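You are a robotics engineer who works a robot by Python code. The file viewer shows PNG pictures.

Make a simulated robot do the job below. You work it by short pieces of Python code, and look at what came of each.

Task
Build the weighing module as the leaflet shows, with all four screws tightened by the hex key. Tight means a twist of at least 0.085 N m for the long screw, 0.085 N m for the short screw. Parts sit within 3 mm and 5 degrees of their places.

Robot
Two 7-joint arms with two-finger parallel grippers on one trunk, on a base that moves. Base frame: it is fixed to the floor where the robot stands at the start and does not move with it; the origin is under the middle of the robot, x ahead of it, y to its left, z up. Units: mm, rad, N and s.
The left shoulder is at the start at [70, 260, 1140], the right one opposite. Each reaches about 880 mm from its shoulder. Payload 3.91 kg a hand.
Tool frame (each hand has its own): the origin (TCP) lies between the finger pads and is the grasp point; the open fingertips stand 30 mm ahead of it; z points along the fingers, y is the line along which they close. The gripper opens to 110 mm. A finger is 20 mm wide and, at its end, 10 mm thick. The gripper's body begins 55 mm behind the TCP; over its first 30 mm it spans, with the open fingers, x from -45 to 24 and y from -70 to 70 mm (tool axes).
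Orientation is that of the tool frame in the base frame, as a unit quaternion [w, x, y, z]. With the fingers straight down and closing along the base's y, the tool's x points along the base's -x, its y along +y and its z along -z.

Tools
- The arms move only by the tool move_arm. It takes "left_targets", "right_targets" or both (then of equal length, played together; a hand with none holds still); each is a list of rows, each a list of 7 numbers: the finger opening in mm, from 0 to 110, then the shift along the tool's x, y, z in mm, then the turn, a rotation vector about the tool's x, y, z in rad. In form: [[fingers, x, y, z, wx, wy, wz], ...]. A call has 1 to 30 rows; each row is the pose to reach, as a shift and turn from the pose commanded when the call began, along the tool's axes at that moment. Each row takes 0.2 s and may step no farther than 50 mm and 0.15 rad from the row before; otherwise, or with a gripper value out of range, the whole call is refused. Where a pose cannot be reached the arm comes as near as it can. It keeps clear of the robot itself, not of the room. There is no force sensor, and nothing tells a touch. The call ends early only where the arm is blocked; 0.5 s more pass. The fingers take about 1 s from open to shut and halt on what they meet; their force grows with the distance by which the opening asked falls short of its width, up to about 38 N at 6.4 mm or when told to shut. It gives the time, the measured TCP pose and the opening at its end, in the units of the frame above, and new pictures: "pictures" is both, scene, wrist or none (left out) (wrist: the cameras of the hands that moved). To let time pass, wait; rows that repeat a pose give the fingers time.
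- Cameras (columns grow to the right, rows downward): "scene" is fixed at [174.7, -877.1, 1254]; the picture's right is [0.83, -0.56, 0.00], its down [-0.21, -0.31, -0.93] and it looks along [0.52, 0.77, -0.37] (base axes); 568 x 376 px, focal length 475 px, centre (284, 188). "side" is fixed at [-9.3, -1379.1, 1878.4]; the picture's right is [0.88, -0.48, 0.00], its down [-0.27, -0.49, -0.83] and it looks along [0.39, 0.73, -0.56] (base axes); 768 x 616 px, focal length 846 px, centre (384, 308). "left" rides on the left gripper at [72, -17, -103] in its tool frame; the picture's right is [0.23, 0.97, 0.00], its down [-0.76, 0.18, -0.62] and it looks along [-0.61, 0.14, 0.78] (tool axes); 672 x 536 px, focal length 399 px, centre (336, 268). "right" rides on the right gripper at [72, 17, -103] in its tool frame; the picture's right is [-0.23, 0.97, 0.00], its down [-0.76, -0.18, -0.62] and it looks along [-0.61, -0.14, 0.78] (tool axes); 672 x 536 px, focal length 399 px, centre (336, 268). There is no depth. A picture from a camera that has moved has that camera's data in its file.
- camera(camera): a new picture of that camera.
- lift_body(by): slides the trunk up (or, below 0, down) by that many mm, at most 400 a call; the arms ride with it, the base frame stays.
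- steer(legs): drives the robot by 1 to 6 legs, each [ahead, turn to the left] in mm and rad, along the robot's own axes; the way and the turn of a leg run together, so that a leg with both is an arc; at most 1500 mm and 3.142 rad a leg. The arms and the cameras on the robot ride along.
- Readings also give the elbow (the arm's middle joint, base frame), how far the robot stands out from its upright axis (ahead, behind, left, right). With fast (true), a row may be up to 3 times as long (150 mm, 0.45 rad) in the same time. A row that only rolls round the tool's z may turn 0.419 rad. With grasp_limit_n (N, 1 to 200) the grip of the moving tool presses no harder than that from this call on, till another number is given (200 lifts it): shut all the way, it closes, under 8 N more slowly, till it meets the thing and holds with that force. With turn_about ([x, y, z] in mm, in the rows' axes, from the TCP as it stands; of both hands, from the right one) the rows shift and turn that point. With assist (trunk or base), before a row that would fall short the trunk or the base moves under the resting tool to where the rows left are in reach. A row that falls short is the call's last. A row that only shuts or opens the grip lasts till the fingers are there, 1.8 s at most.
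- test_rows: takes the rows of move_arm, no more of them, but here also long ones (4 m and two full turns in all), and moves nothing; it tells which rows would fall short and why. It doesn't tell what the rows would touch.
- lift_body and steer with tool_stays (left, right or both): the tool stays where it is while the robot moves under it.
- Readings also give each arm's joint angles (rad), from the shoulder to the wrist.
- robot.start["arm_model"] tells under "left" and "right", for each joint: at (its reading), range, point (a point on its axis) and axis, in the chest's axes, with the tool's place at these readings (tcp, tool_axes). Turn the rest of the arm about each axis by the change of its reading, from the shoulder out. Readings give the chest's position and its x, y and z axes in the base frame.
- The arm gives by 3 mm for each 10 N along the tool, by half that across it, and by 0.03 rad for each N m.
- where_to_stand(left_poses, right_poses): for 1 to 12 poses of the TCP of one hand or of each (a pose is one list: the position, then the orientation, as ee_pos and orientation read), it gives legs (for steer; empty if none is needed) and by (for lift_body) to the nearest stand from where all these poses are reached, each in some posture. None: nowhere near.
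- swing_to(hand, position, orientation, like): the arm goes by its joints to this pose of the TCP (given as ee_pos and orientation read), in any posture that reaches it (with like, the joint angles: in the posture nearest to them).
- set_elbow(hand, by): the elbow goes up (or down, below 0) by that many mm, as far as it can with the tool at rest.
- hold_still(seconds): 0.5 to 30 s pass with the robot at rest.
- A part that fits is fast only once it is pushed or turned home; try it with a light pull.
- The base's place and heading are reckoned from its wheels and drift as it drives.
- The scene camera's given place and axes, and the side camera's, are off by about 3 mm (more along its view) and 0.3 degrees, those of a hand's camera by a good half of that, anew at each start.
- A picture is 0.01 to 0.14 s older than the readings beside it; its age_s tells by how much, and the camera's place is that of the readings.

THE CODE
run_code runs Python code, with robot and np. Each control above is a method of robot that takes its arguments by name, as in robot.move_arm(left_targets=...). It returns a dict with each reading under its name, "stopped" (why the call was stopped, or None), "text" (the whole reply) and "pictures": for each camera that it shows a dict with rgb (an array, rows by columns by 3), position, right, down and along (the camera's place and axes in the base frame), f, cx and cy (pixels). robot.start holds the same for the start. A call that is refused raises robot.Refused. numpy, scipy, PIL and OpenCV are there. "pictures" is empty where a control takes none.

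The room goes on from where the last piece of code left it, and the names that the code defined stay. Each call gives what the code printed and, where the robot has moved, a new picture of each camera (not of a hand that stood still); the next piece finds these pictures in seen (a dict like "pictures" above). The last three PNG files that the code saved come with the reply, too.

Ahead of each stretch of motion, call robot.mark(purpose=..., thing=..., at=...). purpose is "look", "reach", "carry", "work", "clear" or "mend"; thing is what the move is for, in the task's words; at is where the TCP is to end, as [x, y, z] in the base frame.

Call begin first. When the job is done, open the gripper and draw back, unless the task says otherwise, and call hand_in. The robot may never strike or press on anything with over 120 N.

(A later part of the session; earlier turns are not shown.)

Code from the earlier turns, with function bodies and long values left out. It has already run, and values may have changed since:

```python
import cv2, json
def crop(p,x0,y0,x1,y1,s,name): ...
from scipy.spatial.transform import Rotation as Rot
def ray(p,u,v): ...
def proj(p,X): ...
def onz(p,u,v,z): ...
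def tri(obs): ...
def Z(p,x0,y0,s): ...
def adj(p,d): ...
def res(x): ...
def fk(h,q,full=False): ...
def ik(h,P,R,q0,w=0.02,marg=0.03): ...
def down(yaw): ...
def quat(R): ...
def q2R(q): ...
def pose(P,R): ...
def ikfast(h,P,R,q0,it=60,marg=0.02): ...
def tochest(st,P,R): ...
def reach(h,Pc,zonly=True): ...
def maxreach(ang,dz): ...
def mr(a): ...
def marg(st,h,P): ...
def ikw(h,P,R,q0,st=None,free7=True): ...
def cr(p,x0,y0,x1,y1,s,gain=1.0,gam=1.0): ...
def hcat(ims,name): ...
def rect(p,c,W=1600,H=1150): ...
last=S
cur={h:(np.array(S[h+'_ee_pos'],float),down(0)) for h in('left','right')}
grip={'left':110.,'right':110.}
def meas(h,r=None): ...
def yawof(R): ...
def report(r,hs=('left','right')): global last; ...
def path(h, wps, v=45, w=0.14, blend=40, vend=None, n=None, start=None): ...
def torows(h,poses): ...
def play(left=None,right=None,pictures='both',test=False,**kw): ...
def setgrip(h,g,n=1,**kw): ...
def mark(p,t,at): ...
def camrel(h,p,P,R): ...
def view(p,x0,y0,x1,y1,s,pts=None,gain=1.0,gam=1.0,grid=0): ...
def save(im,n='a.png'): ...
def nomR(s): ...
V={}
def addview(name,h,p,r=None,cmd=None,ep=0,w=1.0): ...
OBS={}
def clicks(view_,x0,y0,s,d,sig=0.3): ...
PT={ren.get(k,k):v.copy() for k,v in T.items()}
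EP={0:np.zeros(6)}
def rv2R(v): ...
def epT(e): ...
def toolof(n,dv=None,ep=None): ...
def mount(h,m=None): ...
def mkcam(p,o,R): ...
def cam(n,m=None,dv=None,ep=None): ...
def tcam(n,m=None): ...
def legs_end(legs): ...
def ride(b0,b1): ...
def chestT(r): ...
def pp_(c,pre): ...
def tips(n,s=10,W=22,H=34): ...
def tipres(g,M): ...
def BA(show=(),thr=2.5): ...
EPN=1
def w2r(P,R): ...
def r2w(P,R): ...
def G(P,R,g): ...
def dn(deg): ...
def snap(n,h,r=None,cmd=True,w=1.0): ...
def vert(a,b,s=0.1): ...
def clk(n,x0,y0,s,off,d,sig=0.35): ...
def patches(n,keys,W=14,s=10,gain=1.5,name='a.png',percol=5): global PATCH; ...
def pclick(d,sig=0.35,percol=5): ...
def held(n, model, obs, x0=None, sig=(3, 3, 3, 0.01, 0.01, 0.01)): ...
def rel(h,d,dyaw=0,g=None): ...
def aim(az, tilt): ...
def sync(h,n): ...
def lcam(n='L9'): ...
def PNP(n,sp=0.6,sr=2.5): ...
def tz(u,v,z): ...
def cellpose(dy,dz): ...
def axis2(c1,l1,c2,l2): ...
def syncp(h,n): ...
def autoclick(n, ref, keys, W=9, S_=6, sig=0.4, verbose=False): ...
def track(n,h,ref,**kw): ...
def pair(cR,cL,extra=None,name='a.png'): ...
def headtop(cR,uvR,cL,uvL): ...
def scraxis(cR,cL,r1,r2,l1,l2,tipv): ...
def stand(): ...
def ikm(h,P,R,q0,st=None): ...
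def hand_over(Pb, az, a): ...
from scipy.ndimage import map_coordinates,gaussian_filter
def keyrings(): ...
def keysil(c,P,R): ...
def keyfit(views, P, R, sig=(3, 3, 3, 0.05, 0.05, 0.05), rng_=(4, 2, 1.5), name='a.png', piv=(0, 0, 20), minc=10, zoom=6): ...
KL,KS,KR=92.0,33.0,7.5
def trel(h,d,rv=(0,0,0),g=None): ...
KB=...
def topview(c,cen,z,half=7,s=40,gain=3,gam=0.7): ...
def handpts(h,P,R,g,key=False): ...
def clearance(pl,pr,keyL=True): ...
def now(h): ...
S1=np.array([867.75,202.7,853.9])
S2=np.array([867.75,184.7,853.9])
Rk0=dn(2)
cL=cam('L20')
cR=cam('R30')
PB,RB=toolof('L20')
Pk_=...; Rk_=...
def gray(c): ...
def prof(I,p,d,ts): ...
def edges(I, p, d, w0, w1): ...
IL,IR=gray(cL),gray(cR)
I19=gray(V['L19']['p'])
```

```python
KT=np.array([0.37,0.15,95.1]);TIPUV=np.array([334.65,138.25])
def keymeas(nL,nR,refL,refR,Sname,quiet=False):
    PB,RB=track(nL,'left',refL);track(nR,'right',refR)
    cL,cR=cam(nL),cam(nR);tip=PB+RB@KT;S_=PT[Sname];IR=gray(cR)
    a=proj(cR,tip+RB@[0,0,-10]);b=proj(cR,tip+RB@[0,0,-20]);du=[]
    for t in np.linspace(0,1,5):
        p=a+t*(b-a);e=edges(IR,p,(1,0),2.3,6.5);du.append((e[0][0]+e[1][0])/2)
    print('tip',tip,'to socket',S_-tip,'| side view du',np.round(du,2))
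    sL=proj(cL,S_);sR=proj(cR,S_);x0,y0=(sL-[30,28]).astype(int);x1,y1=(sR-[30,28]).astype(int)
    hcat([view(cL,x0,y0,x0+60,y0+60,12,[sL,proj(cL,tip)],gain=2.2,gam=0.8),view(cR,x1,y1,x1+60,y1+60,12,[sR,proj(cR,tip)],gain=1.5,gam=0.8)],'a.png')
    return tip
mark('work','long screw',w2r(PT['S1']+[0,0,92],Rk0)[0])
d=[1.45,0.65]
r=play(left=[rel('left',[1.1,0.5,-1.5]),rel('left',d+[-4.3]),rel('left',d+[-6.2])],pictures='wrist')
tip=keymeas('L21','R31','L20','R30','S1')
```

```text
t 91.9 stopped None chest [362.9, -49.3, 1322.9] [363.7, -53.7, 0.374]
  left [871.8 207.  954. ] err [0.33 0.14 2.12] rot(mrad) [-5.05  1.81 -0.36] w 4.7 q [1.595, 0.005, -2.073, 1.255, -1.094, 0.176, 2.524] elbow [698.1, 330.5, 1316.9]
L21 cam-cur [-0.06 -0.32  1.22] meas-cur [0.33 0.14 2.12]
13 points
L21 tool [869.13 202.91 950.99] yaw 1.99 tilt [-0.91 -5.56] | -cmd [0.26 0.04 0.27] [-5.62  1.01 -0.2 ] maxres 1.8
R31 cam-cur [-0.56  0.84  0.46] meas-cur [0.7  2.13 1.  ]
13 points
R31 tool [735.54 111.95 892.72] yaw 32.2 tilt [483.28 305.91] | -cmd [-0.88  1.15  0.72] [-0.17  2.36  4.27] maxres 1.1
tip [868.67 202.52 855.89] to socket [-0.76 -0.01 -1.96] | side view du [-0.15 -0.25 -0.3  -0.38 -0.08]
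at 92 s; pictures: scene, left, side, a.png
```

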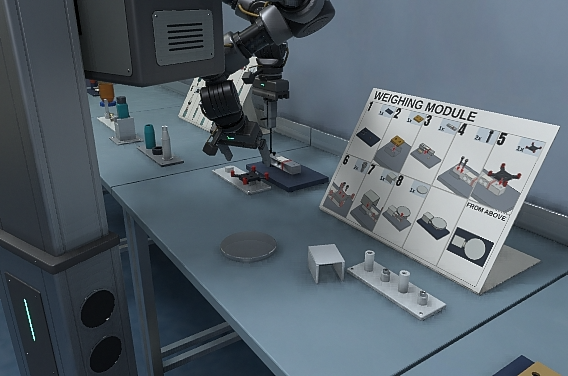

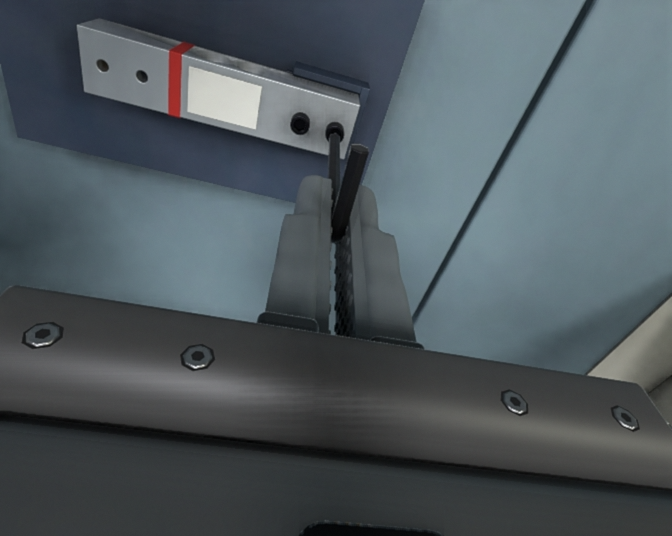

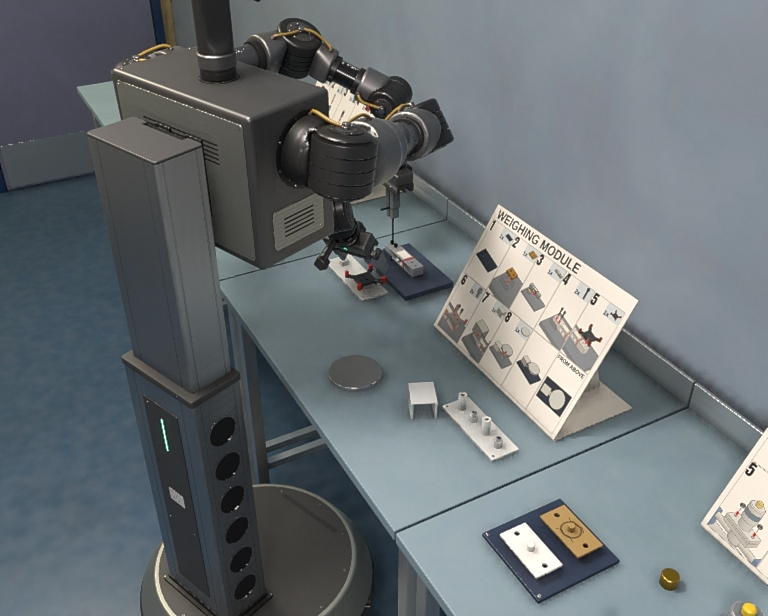

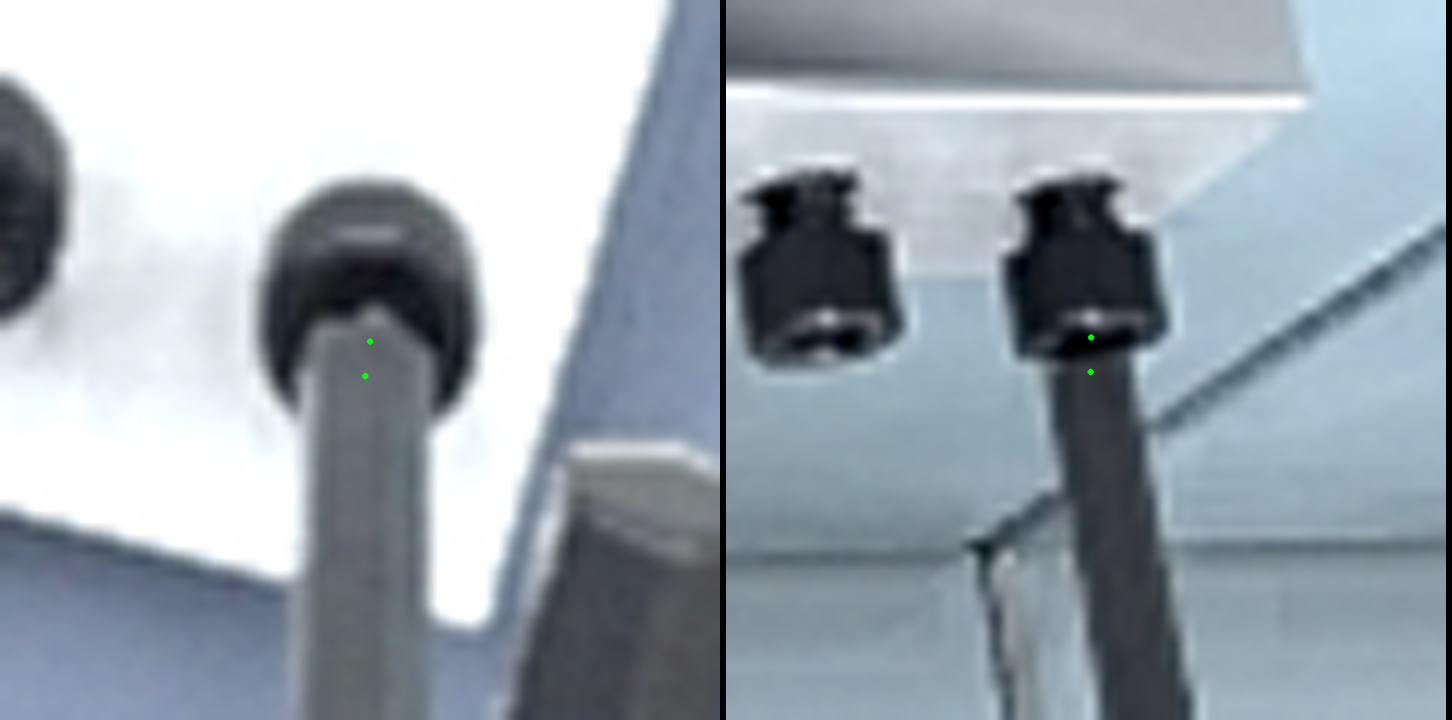

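```python
r=play(left=[rel('left',[-0.75,0.05,-0.8]),rel('left',[-0.75,0.05,-2.0]),rel('left',[-0.75,0.05,-3.2]),rel('left',[-0.75,0.05,-4.6])],pictures='wrist')
tip=keymeas('L22','R32','L20','R30','S1')
```

```text
t 93.0 stopped None chest [362.8, -49.3, 1322.9] [363.7, -53.7, 0.374]
  left [870.8 206.5 948.8] err [ 0.08 -0.41  1.52] rot(mrad) [-5.05  1.81 -0.36] w 4.7 q [1.587, 0.005, -2.075, 1.251, -1.091, 0.171, 2.522] elbow [693.3, 331.6, 1314.1]
L22 cam-cur [ 0.44 -0.91  1.89] meas-cur [ 0.08 -0.41  1.52]
13 points
L22 tool [868.08 202.63 946.41] yaw 1.96 tilt [-2.15 -4.28] | -cmd [-0.05 -0.28  0.29] [-4.34  2.25 -0.65] maxres 1.3
R32 cam-cur [-0.45  0.9   0.35] meas-cur [0.8  2.23 0.9 ]
13 points
R32 tool [735.64 112.1  892.59] yaw 32.17 tilt [483.73 305.16] | -cmd [-0.77  1.3   0.59] [-0.62  2.1   3.48] maxres 1.4
tip [867.5  202.37 851.31] to socket [0.41 0.14 2.62] | side view du [-0.25 -0.1  -0.07 -0.08 -0.23]
at 93 s; pictures: scene, left, side, a.png
```

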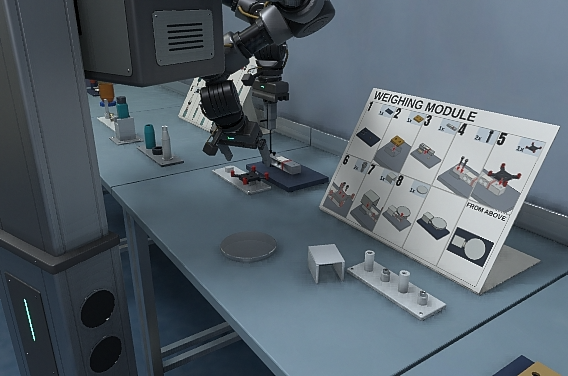

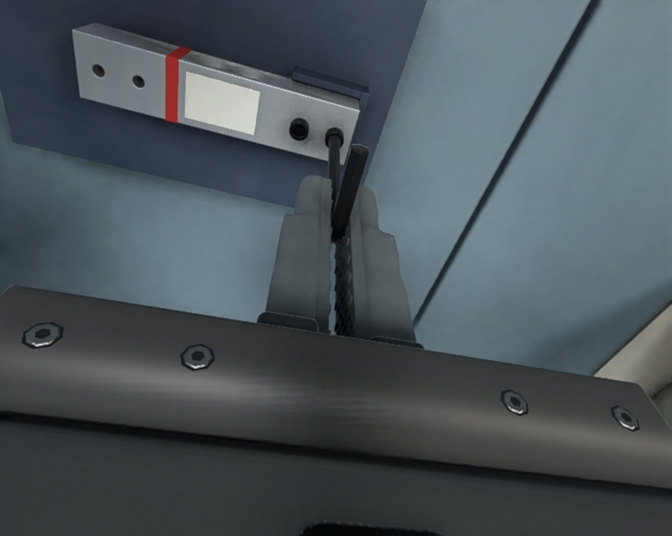

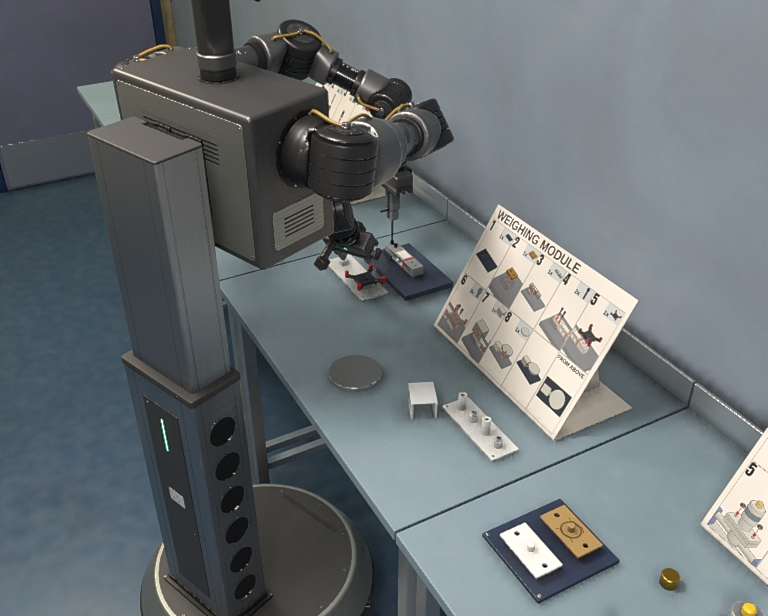

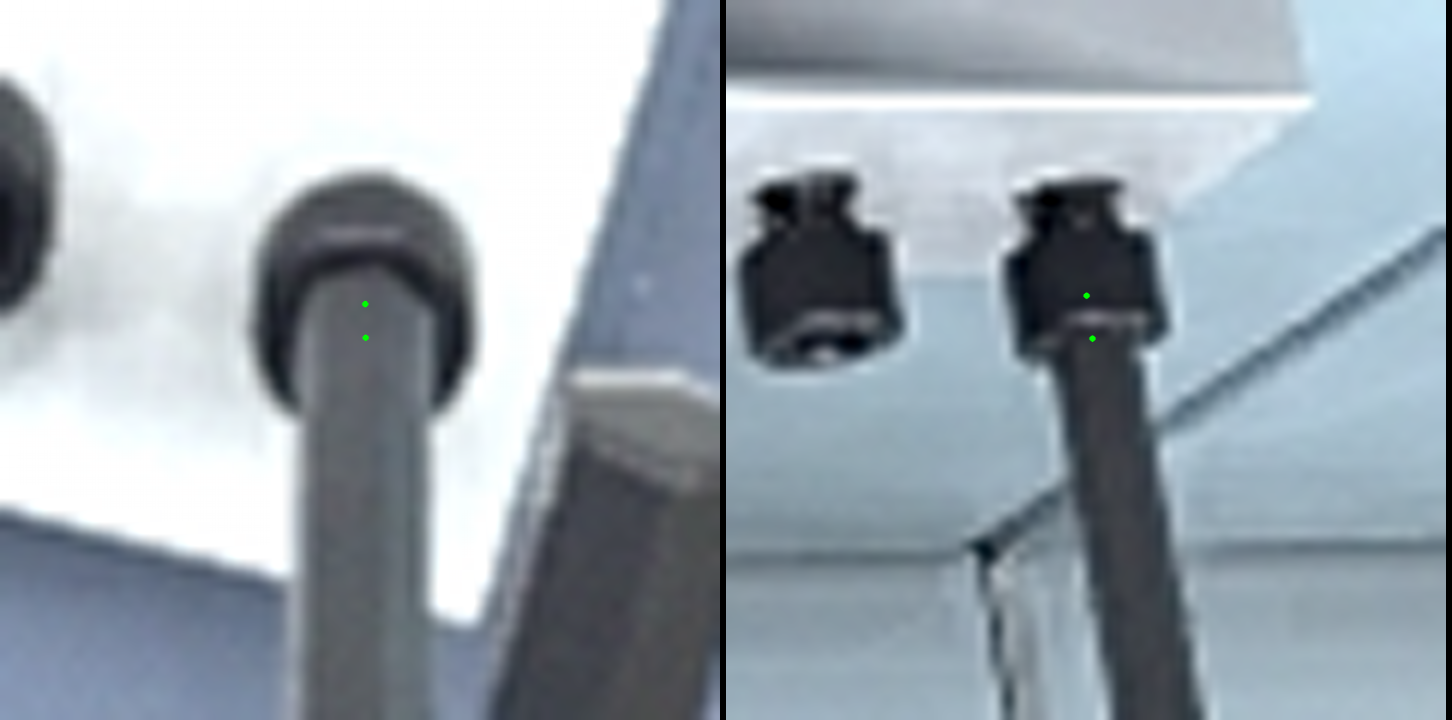

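```python
import inspect
cR=cam('R32');cL=cam('L22')
S_=PT['S1'];sL=proj(cL,S_);sR=proj(cR,S_)
print(sL,sR,toolof('L22'),cR['position'])
x1,y1=(sR-[60,60]).astype(int);x0,y0=(sL-[60,60]).astype(int)
hcat([view(cL,x0,y0,x0+120,y0+120,6,None,gain=2,gam=0.8),view(cR,x1,y1,x1+120,y1+120,6,None,gain=1.5,gam=0.8)],'a.png')
hcat([view(cL,0,0,672,536,1.2),view(cR,0,0,672,536,1.2)],'b.png')
```

```text
[334.47 141.15] [380.54 265.21] (array([868.08, 202.63, 946.41]), array([[-1.  , -0.03, -0.  ],
       [-0.03,  1.  , -0.  ],
       [ 0.  , -0.  , -1.  ]])) [625.2   61.34 937.44]
at 93 s; pictures: a.png, b.png
```

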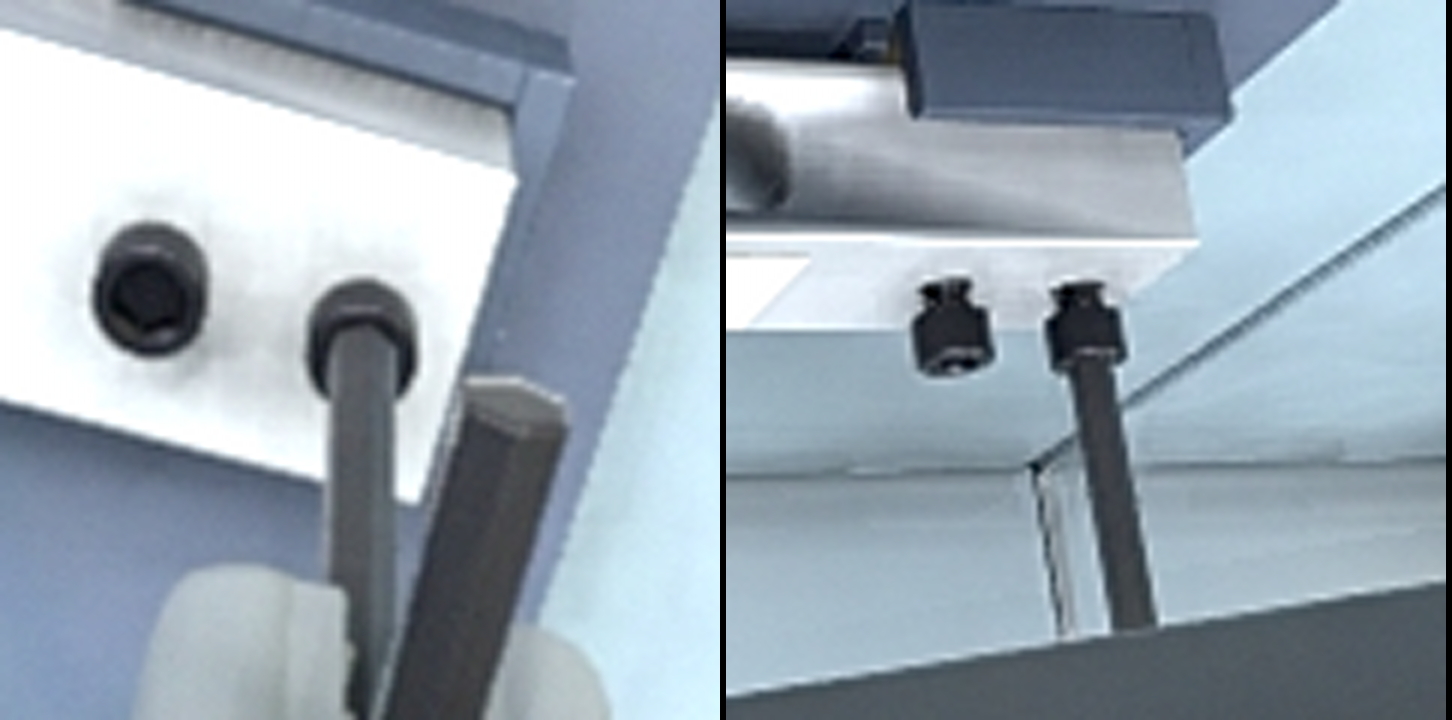

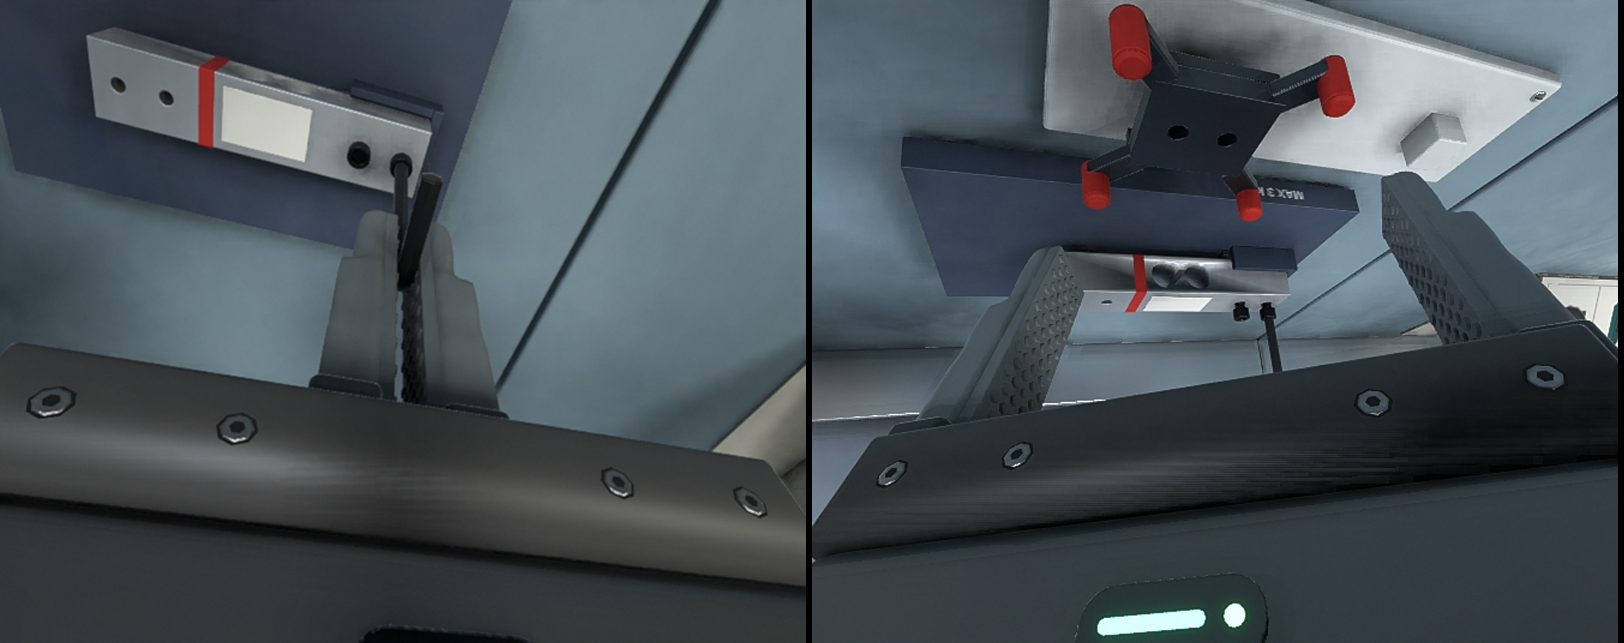

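```python
def stroke(deg,dz,step=0.39,ease=True,g=None,start=None):
    # roll about the key's axis; deg>0 is clockwise seen from above; dz<0 follows the screw down
    P0,R0=start or cur['left'];tip=P0+R0@KT;a=np.radians(deg)
    n=max(1,int(np.ceil(abs(a)/step)))
    if ease and n>=3:
        n+=1;sp=np.ones(n);sp[0]=0.6;sp[-1]=0.45
    else: sp=np.ones(n)
    us=np.cumsum(sp)/sp.sum();out=[]
    for u in us:
        R=R0@rv2R(np.array([0,0,a*u]));out.append((tip+np.array([0,0,dz*u])-R@KT,R,grip['left'] if g is None else g))
    return out
def heads(n,pts,W=22,s=16,name='a.png',ref=None):
    ims=[]
    for m in ([ref] if ref else [])+[n]:
        c=cam(m);p=proj(c,np.mean(pts,0));x0,y0=(p-[W,W]).astype(int)
        ims.append(view(c,x0,y0,x0+2*W,y0+2*W,s,None,gain=1.4,gam=0.8))
    hcat(ims,name)
rows=stroke(150,-1.2)
print(np.round(torows('left',rows),2))
mark('work','long screw',rows[-1][0])
r=play(left=rows,pictures='wrist')
track('R33','right','R30')
heads('R33',[PT['S1']-[0,0,4],PT['S2']-[0,0,4]],ref='R32')
```

```text
[[ 0.    0.04 -0.08  0.1   0.   -0.    0.22]
 [ 0.    0.15 -0.18  0.27  0.   -0.    0.59]
 [ 0.    0.28 -0.24  0.44  0.   -0.    0.97]
 [ 0.    0.43 -0.25  0.61  0.   -0.    1.34]
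 [ 0.    0.57 -0.2   0.78 -0.    0.    1.71]
 [ 0.    0.68 -0.1   0.95 -0.    0.    2.08]
 [ 0.    0.75  0.03  1.12 -0.    0.    2.45]
 [ 0.    0.77  0.09  1.2  -0.    0.    2.62]]
t 95.0 stopped None chest [362.7, -49.2, 1322.4] [363.7, -53.7, 0.374]
  left [870.3 206.2 948.3] err [ 0.35 -0.78  2.22] rot(mrad) [ 3.95 -2.82 -2.76] w 4.7 q [1.653, -0.031, -2.224, 1.295, -0.955, 0.243, -0.003] elbow [697.4, 321.9, 1335.0]
R33 cam-cur [-0.54  0.91  0.36] meas-cur [0.7  2.23 0.9 ]
13 points
R33 tool [735.56 112.04 892.6 ] yaw 32.18 tilt [483.58 305.62] | -cmd [-0.86  1.24  0.6 ] [-0.29  2.14  3.88] maxres 1.5
at 95 s; pictures: scene, left, side, a.png
```

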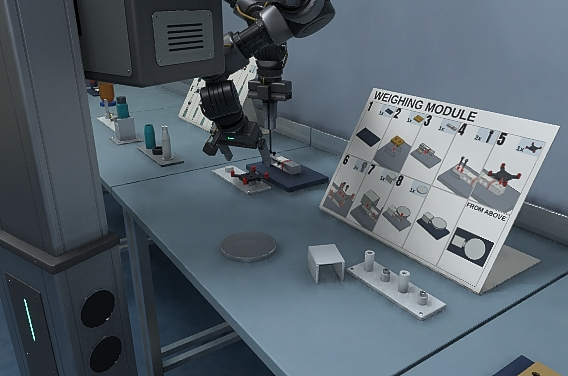

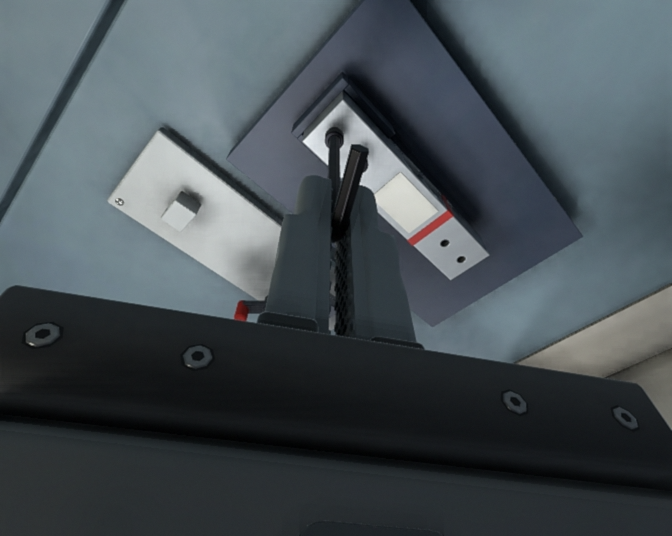

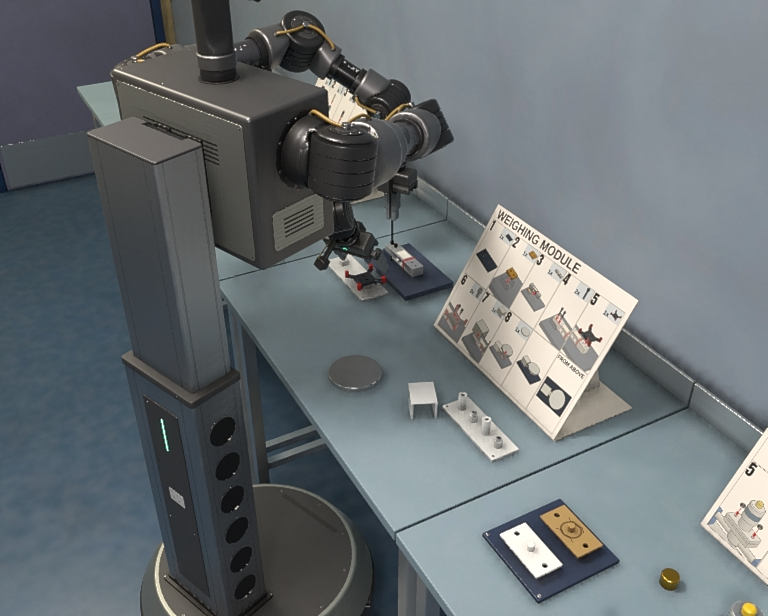

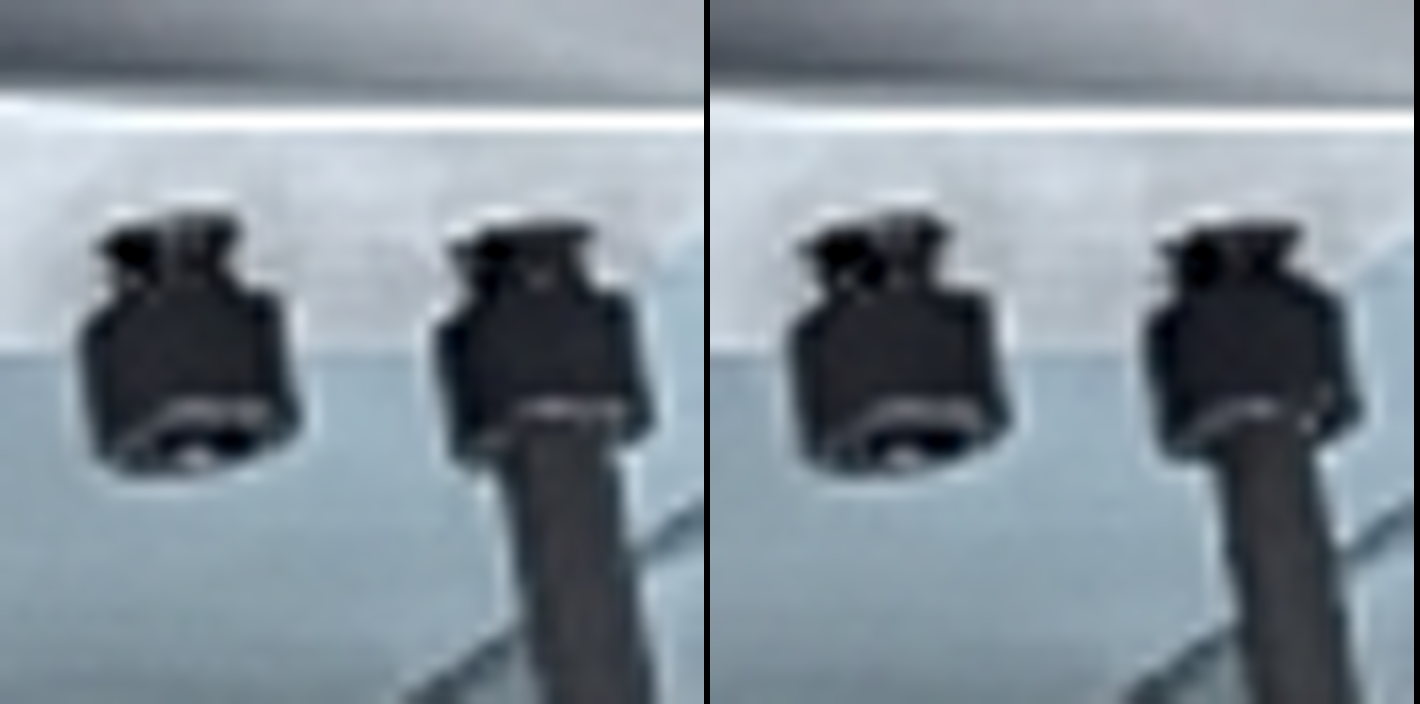

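```python
from scipy.ndimage import map_coordinates
def shift_of(n0,n1,X,dirs=((0,0,1),),box=((-7,7),(-1.5,7.5)),Xs=None,rng=np.arange(-5,1.01,0.05)):
    # vertical shift of the silhouette of a screw head between two right-camera views
    c0,c1=cam(n0),cam(n1);I0,I1=gray(c0),gray(c1)
    d=X-c0['position'];d[2]=0;d/=np.linalg.norm(d);s=np.array([-d[1],d[0],0])
    a=np.r_[np.arange(-7,-2.9,0.3),np.arange(3,7.1,0.3)];z=np.arange(-7.5,2.6,0.3)
    A,Z=np.meshgrid(a,z);Q=X+A.ravel()[:,None]*s+Z.ravel()[:,None]*np.array([0,0,1.])
    f=lambda I,c,Q:map_coordinates(I,(proj(c,Q)-0.5)[:,::-1].T,order=1)
    v0=f(I0,c0,Q);best=[]
    for dz in rng:
        for ds in np.arange(-0.6,0.61,0.1):
            v1=f(I1,c1,Q+[0,0,dz]+ds*s);best.append((-np.corrcoef(v0,v1)[0,1],dz,ds))
    return np.round(min(best),3)
print('S1',shift_of('R32','R33',PT['S1'].copy()),'S2',shift_of('R32','R33',PT['S2'].copy()))
snap('L23','left',cmd=True)
c=cam('L23');c0=cam('L22')
hcat([view(c0,290,110,400,250,6,None,gain=2.2,gam=0.8),view(c,290,110,400,250,6,[proj(c,PT['S1'])],gain=2.2,gam=0.8)],'a.png')
print([k for(m,k) in OBS if m=='L20'])
```

```text
S1 [-0.99 -0.35 -0.  ] S2 [-1. -0. -0.]
L23 cam-cur [ 0.4  -0.44  1.12] meas-cur [ 0.35 -0.78  2.22]
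['base c2', 'C c3', 'C c4', 'pk BNo', 'pk FNo', 'C bN', 'C h2', 'C h1', 'C c1', 'C c2', 'base c4', 'C bF', 'S2', 'S1']
at 95 s; pictures: a.png
```

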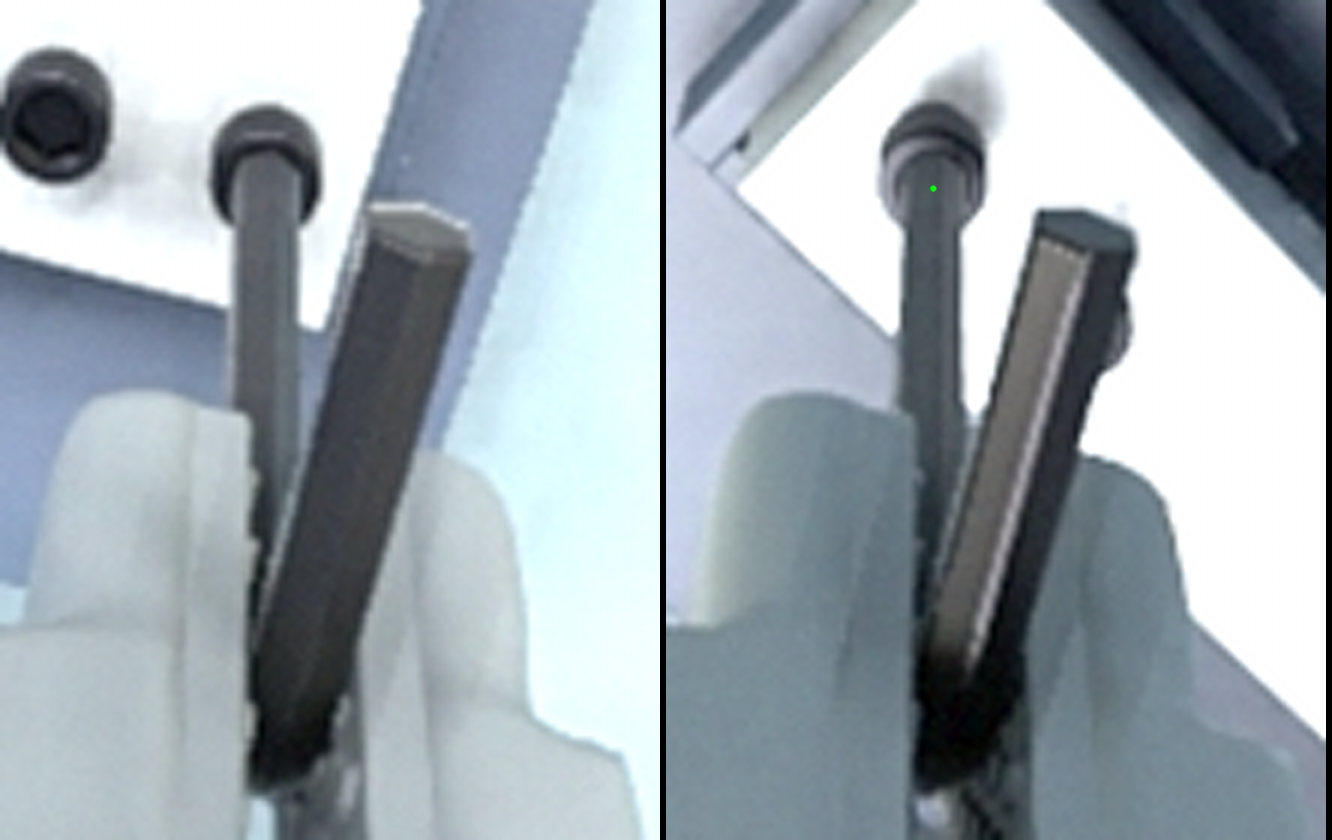

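```python
print(robot.start['arm_model']['left'] if not isinstance(robot.start['arm_model']['left'],dict) else {k:(v if k!='joints' else [j['range'] for j in v]) for k,v in robot.start['arm_model']['left'].items()})
print(last["left joints allow a turn about the tool's z of"])
got=autoclick('L23','L20',['base c2','C c3','C c4','C bN','C h2','C h1','C c1','C c2','base c4','C bF'],verbose=True)
keys=['base c1','base c2','base c3','base c4','C c1','C c2','C c3','C c4','C h1','C h2','C bN','C bF']
c=cam('L23');keys=[k for k in keys if 10<proj(c,PT[k])[0]<660 and 10<proj(c,PT[k])[1]<330];print(keys)
patches('L23',keys,percol=6)
```

```text
{'at': [2.1197, 0.1309, -1.94814, 1.27793, -1.45997, 0.60371, 2.64662], 'range': [[-1.15192, 2.96706], [-0.40143, 2.56563], [-2.56563, 2.56563], [0.03491, 2.51327], [-1.46608, 1.46608], [-2.00713, 2.00713], [-3.00197, 3.00197]], 'point': [[69.8, 187.9, 0.1], [69.8, 260.3, 0.1], [165.8, 275.1, 58.8], [399.0, 281.1, 188.1], [543.9, 97.2, 184.6], [582.6, 118.1, 120.8], [582.6, 118.1, 65.8]], 'axis': [[0.0, -1.0, 0.0001], [-0.5219, 0.0001, 0.853], [-0.8457, -0.1306, -0.5174], [0.4441, 0.3652, -0.8182], [-0.7243, -0.3912, -0.5678], [-0.475, 0.88, -0.0003], [-0.0002, 0.0002, 1.0]], 'slides': [False, False, False, False, False, False, False], 'tcp': [582.6, 118.0, -69.2], 'tool_axes': [[-1.0, 0.0, -0.0002], [0.0, 1.0, -0.0002], [0.0002, -0.0002, -1.0]]}
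[3.142, -3.316]
C c3 [ 0.5 -0.6] 0.93
C bN [ 0.14 -0.43] 0.94
C h2 [-0.42 -0.12] 0.98
C h1 [-0.43 -0.07] 0.97
C c1 [-0.34  0.05] 0.98
C c2 [ 0.38 -0.44] 0.96
base c4 [-1.  -0.9] 0.9
C bF [ 0.29 -0.85] 0.94
['base c1', 'base c2', 'base c4', 'C c1', 'C c2', 'C c3', 'C c4', 'C h1', 'C h2', 'C bN', 'C bF']
at 95 s; pictures: a.png
```

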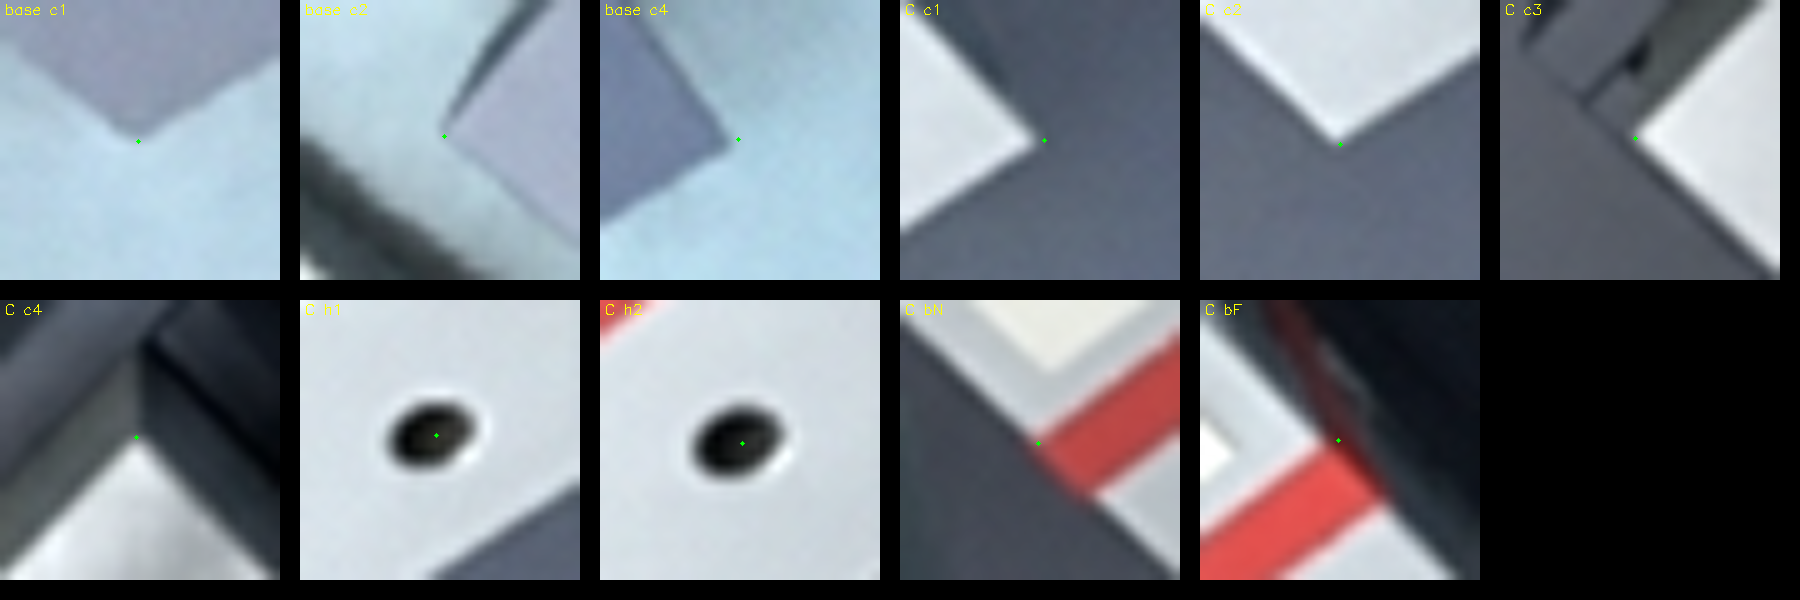

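```python
pclick({'base c1':(136,143),'base c2':(444,134),'base c4':(731,148),'C c1':(1038,142),'C c2':(1339,145),'C c3':(1634,136),'C c4':(137,438),'C h1':(431,435),'C h2':(738,441)},percol=6)
del OBS[('L23','C bF')],OBS[('L23','C bN')]
Pt,Rt=PNP('L23');print('tip',Pt+Rt@KT,PT['S1'])
rows=stroke(150,-0.3)
mark('work','long screw',rows[-1][0])
r=play(left=rows,pictures='wrist')
track('R34','right','R30');print('S1',shift_of('R32','R34',PT['S1'].copy()))
snap('L24','left',cmd=True)
got=autoclick('L24','L20',['base c2','C c3','C c4','C bN','C h2','C h1','C c1','C c2','base c4','C bF'],verbose=True)
Pt,Rt=PNP('L24');print('tip',Pt+Rt@KT,PT['S1'])
heads('R34',[PT['S1']-[0,0,4],PT['S2']-[0,0,4]],ref='R32')
```

```text
L23 tool [867.65 202.49 946.38] yaw -148.06 tilt [2.07 3.4 ] | -cmd [ 0.29 -0.49  1.47] [ 3.35 -1.97 -0.93] maxres 1.4
tip [868.24 202.88 851.29] [867.91 202.51 853.93]
t 97.0 stopped None chest [362.7, -50.4, 1327.0] [363.7, -53.7, 0.374]
  left [871.2 206.7 947.6] err [ 0.55 -0.61  1.82] rot(mrad) [-2.72 -1.13 -4.59] w 4.7 q [1.677, -0.054, -2.309, 1.302, -0.862, 0.284, -2.58] elbow [703.2, 314.6, 1347.4]
R34 cam-cur [-0.62  0.81  0.42] meas-cur [0.6  2.03 0.9 ]
13 points
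R34 tool [735.39 111.82 892.67] yaw 32.15 tilt [483.72 306.04] | -cmd [-1.03  1.02  0.67] [0.4  2.08 3.59] maxres 1.2
S1 [-0.99 -0.75 -0.  ]
L24 cam-cur [ 0.47 -0.51  1.98] meas-cur [ 0.55 -0.61  1.82]
C c3 [-0.56  0.89] 0.88
L24 tool [868.1  202.67 945.78] yaw 61.75 tilt [ 0.71 -2.5 ] | -cmd [ 0.04 -0.64  1.16] [-2.56 -0.62 -4.26] maxres 0.2
tip [867.86 202.18 850.68] [867.91 202.51 853.93]
at 97 s; pictures: scene, left, side, a.png
```

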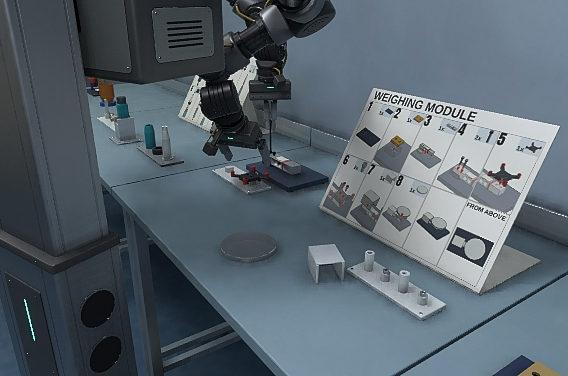

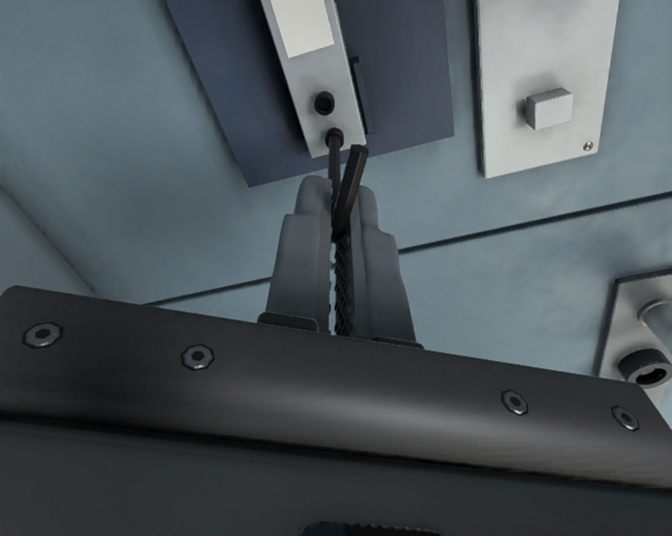

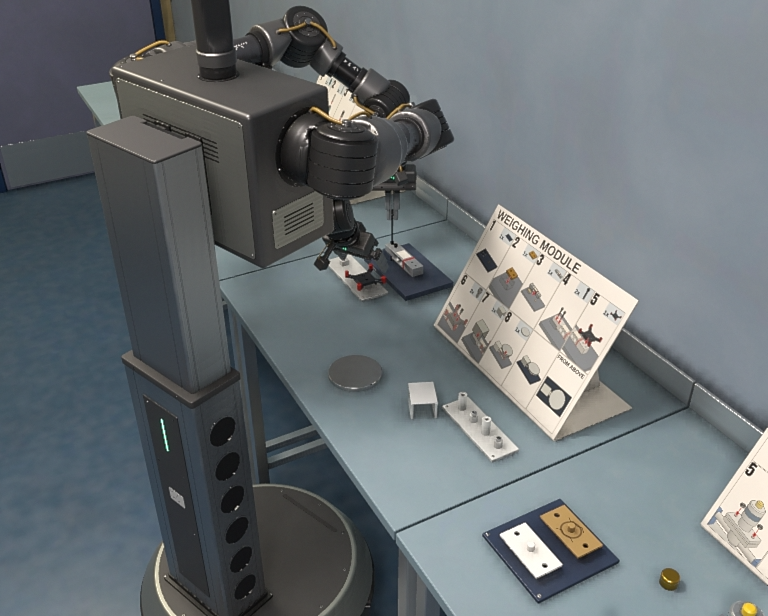

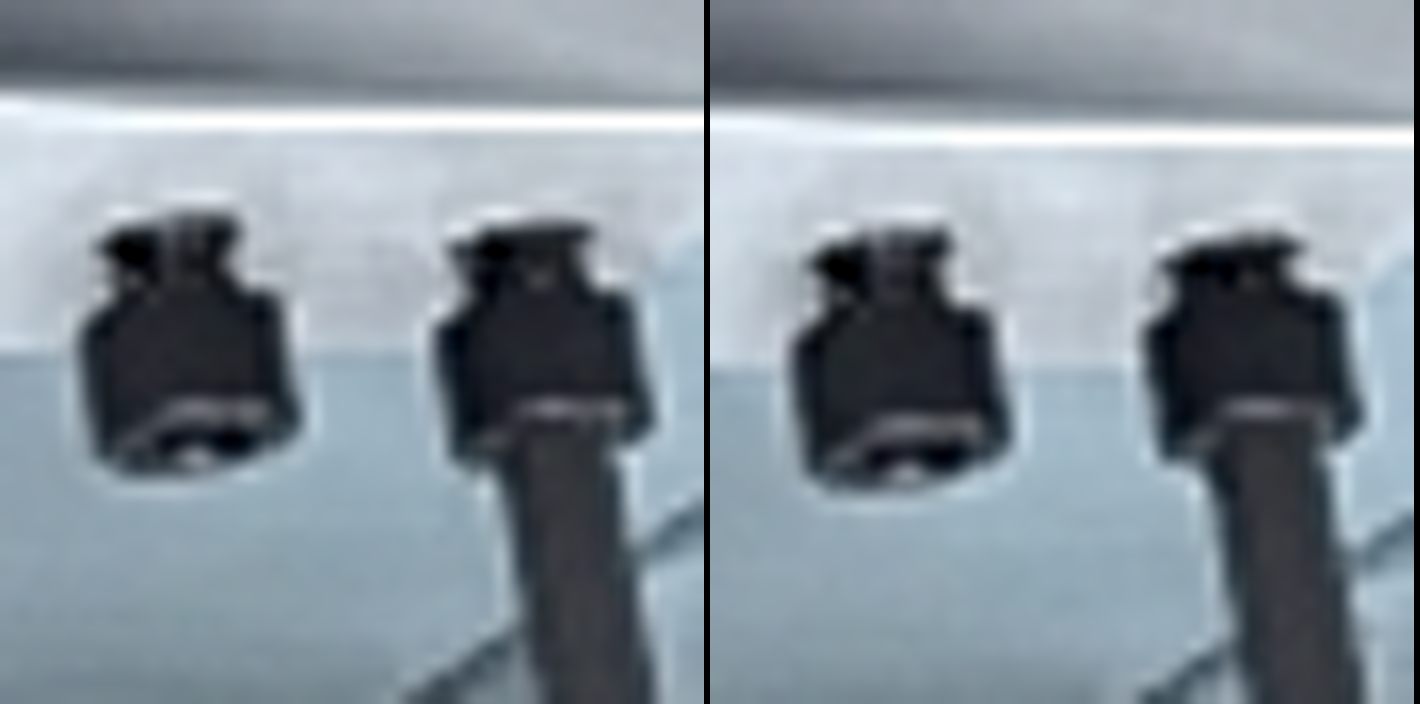

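```python
def tipw():
    P,R=r2w(*cur['left']);return P+R@KT,yawof(R)
def rewind(back,up=6.5,dend=(0,0,0),first=5):
    # lift out of the socket (easing off the flank), roll back, end at tip + dend
    P0,R0=cur['left'];tip=P0+R0@KT;Re,_=epT(EP[EPN]);dend=Re.T@np.array(dend,float);g=grip['left'];out=[]
    def pose(d,a):
        R=R0@rv2R(np.array([0,0,-np.radians(a)]));return (tip+d-R@KT,R,g)
    U=np.array([0,0,up])
    out+=[pose(U*0.45,first),pose(U,first+1)]
    a=back-first-1;n=int(np.ceil(np.radians(a)/0.405+1.2));sp=np.ones(n);sp[0]=0.45;sp[-2]=0.85;sp[-1]=0.45
    us=np.cumsum(sp)/sp.sum()
    for u in us:
        w=np.clip((u-0.55)/0.45,0,1);h=np.clip(u/0.5,0,1)
        out.append(pose(np.array([dend[0]*h,dend[1]*h,up+(dend[2]-up)*w]),first+1+a*u))
    return out
print(tipw())
HT={'S1':PT['S1'][2]-0.8,'S2':PT['S2'][2]};S0={k:PT[k].copy() for k in('S1','S2')}
for k in [k for k in OBS if k[1] in('S1','S2') and k[0] in('L20','R30')]: del OBS[k]
t,_=tipw()
rows=rewind(306.5,up=7,dend=(0,0,HT['S1']+1.3-t[2]))
print(len(rows),np.abs(np.diff([0]+[np.radians(yawof(r_[1])-yawof(cur['left'][1])) for r_ in rows])).round(2))
mark('work','long screw',rows[-1][0])
r=play(left=rows,pictures='wrist')
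PT['S1'][2]=HT['S1']
tip=keymeas('L25','R35','L20','R30','S1')
```

```text
(array([867.76, 203.05, 849.52]), np.float64(61.99753387921887))
17 [0.09 0.02 0.17 0.38 0.38 0.38 0.38 5.9  0.38 0.38 0.38 0.38 0.38 0.38 0.38 0.32 0.17]
t 101.0 stopped None chest [363.0, -49.9, 1326.2] [363.7, -53.7, 0.374]
  left [869.9 206.6 951.6] err [-0.84 -0.35  0.91] rot(mrad) [ 0.98  0.06 -1.64] w 4.7 q [1.499, 0.037, -1.874, 1.201, -1.26, 0.042, 2.534] elbow [689.4, 339.0, 1289.0]
L25 cam-cur [-0.84 -1.44  1.5 ] meas-cur [-0.84 -0.35  0.91]
8 points
L25 tool [867.84 201.88 950.16] yaw 8.41 tilt [0.76 1.05] | -cmd [-0.3  -1.07  0.63] [ 0.99 -0.66 -1.58] maxres 1.5
R35 cam-cur [-0.45  0.91  0.25] meas-cur [0.7  2.13 0.8 ]
11 points
R35 tool [735.5  111.99 892.52] yaw 32.13 tilt [482.6  305.82] | -cmd [-0.91  1.19  0.52] [0.12 3.44 3.61] maxres 1.0
tip [867.52 202.07 855.06] to socket [ 0.38  0.43 -1.93] | side view du [-0.03  0.1   0.02 -0.2  -0.03]
at 101 s; pictures: scene, left, side, a.png
```

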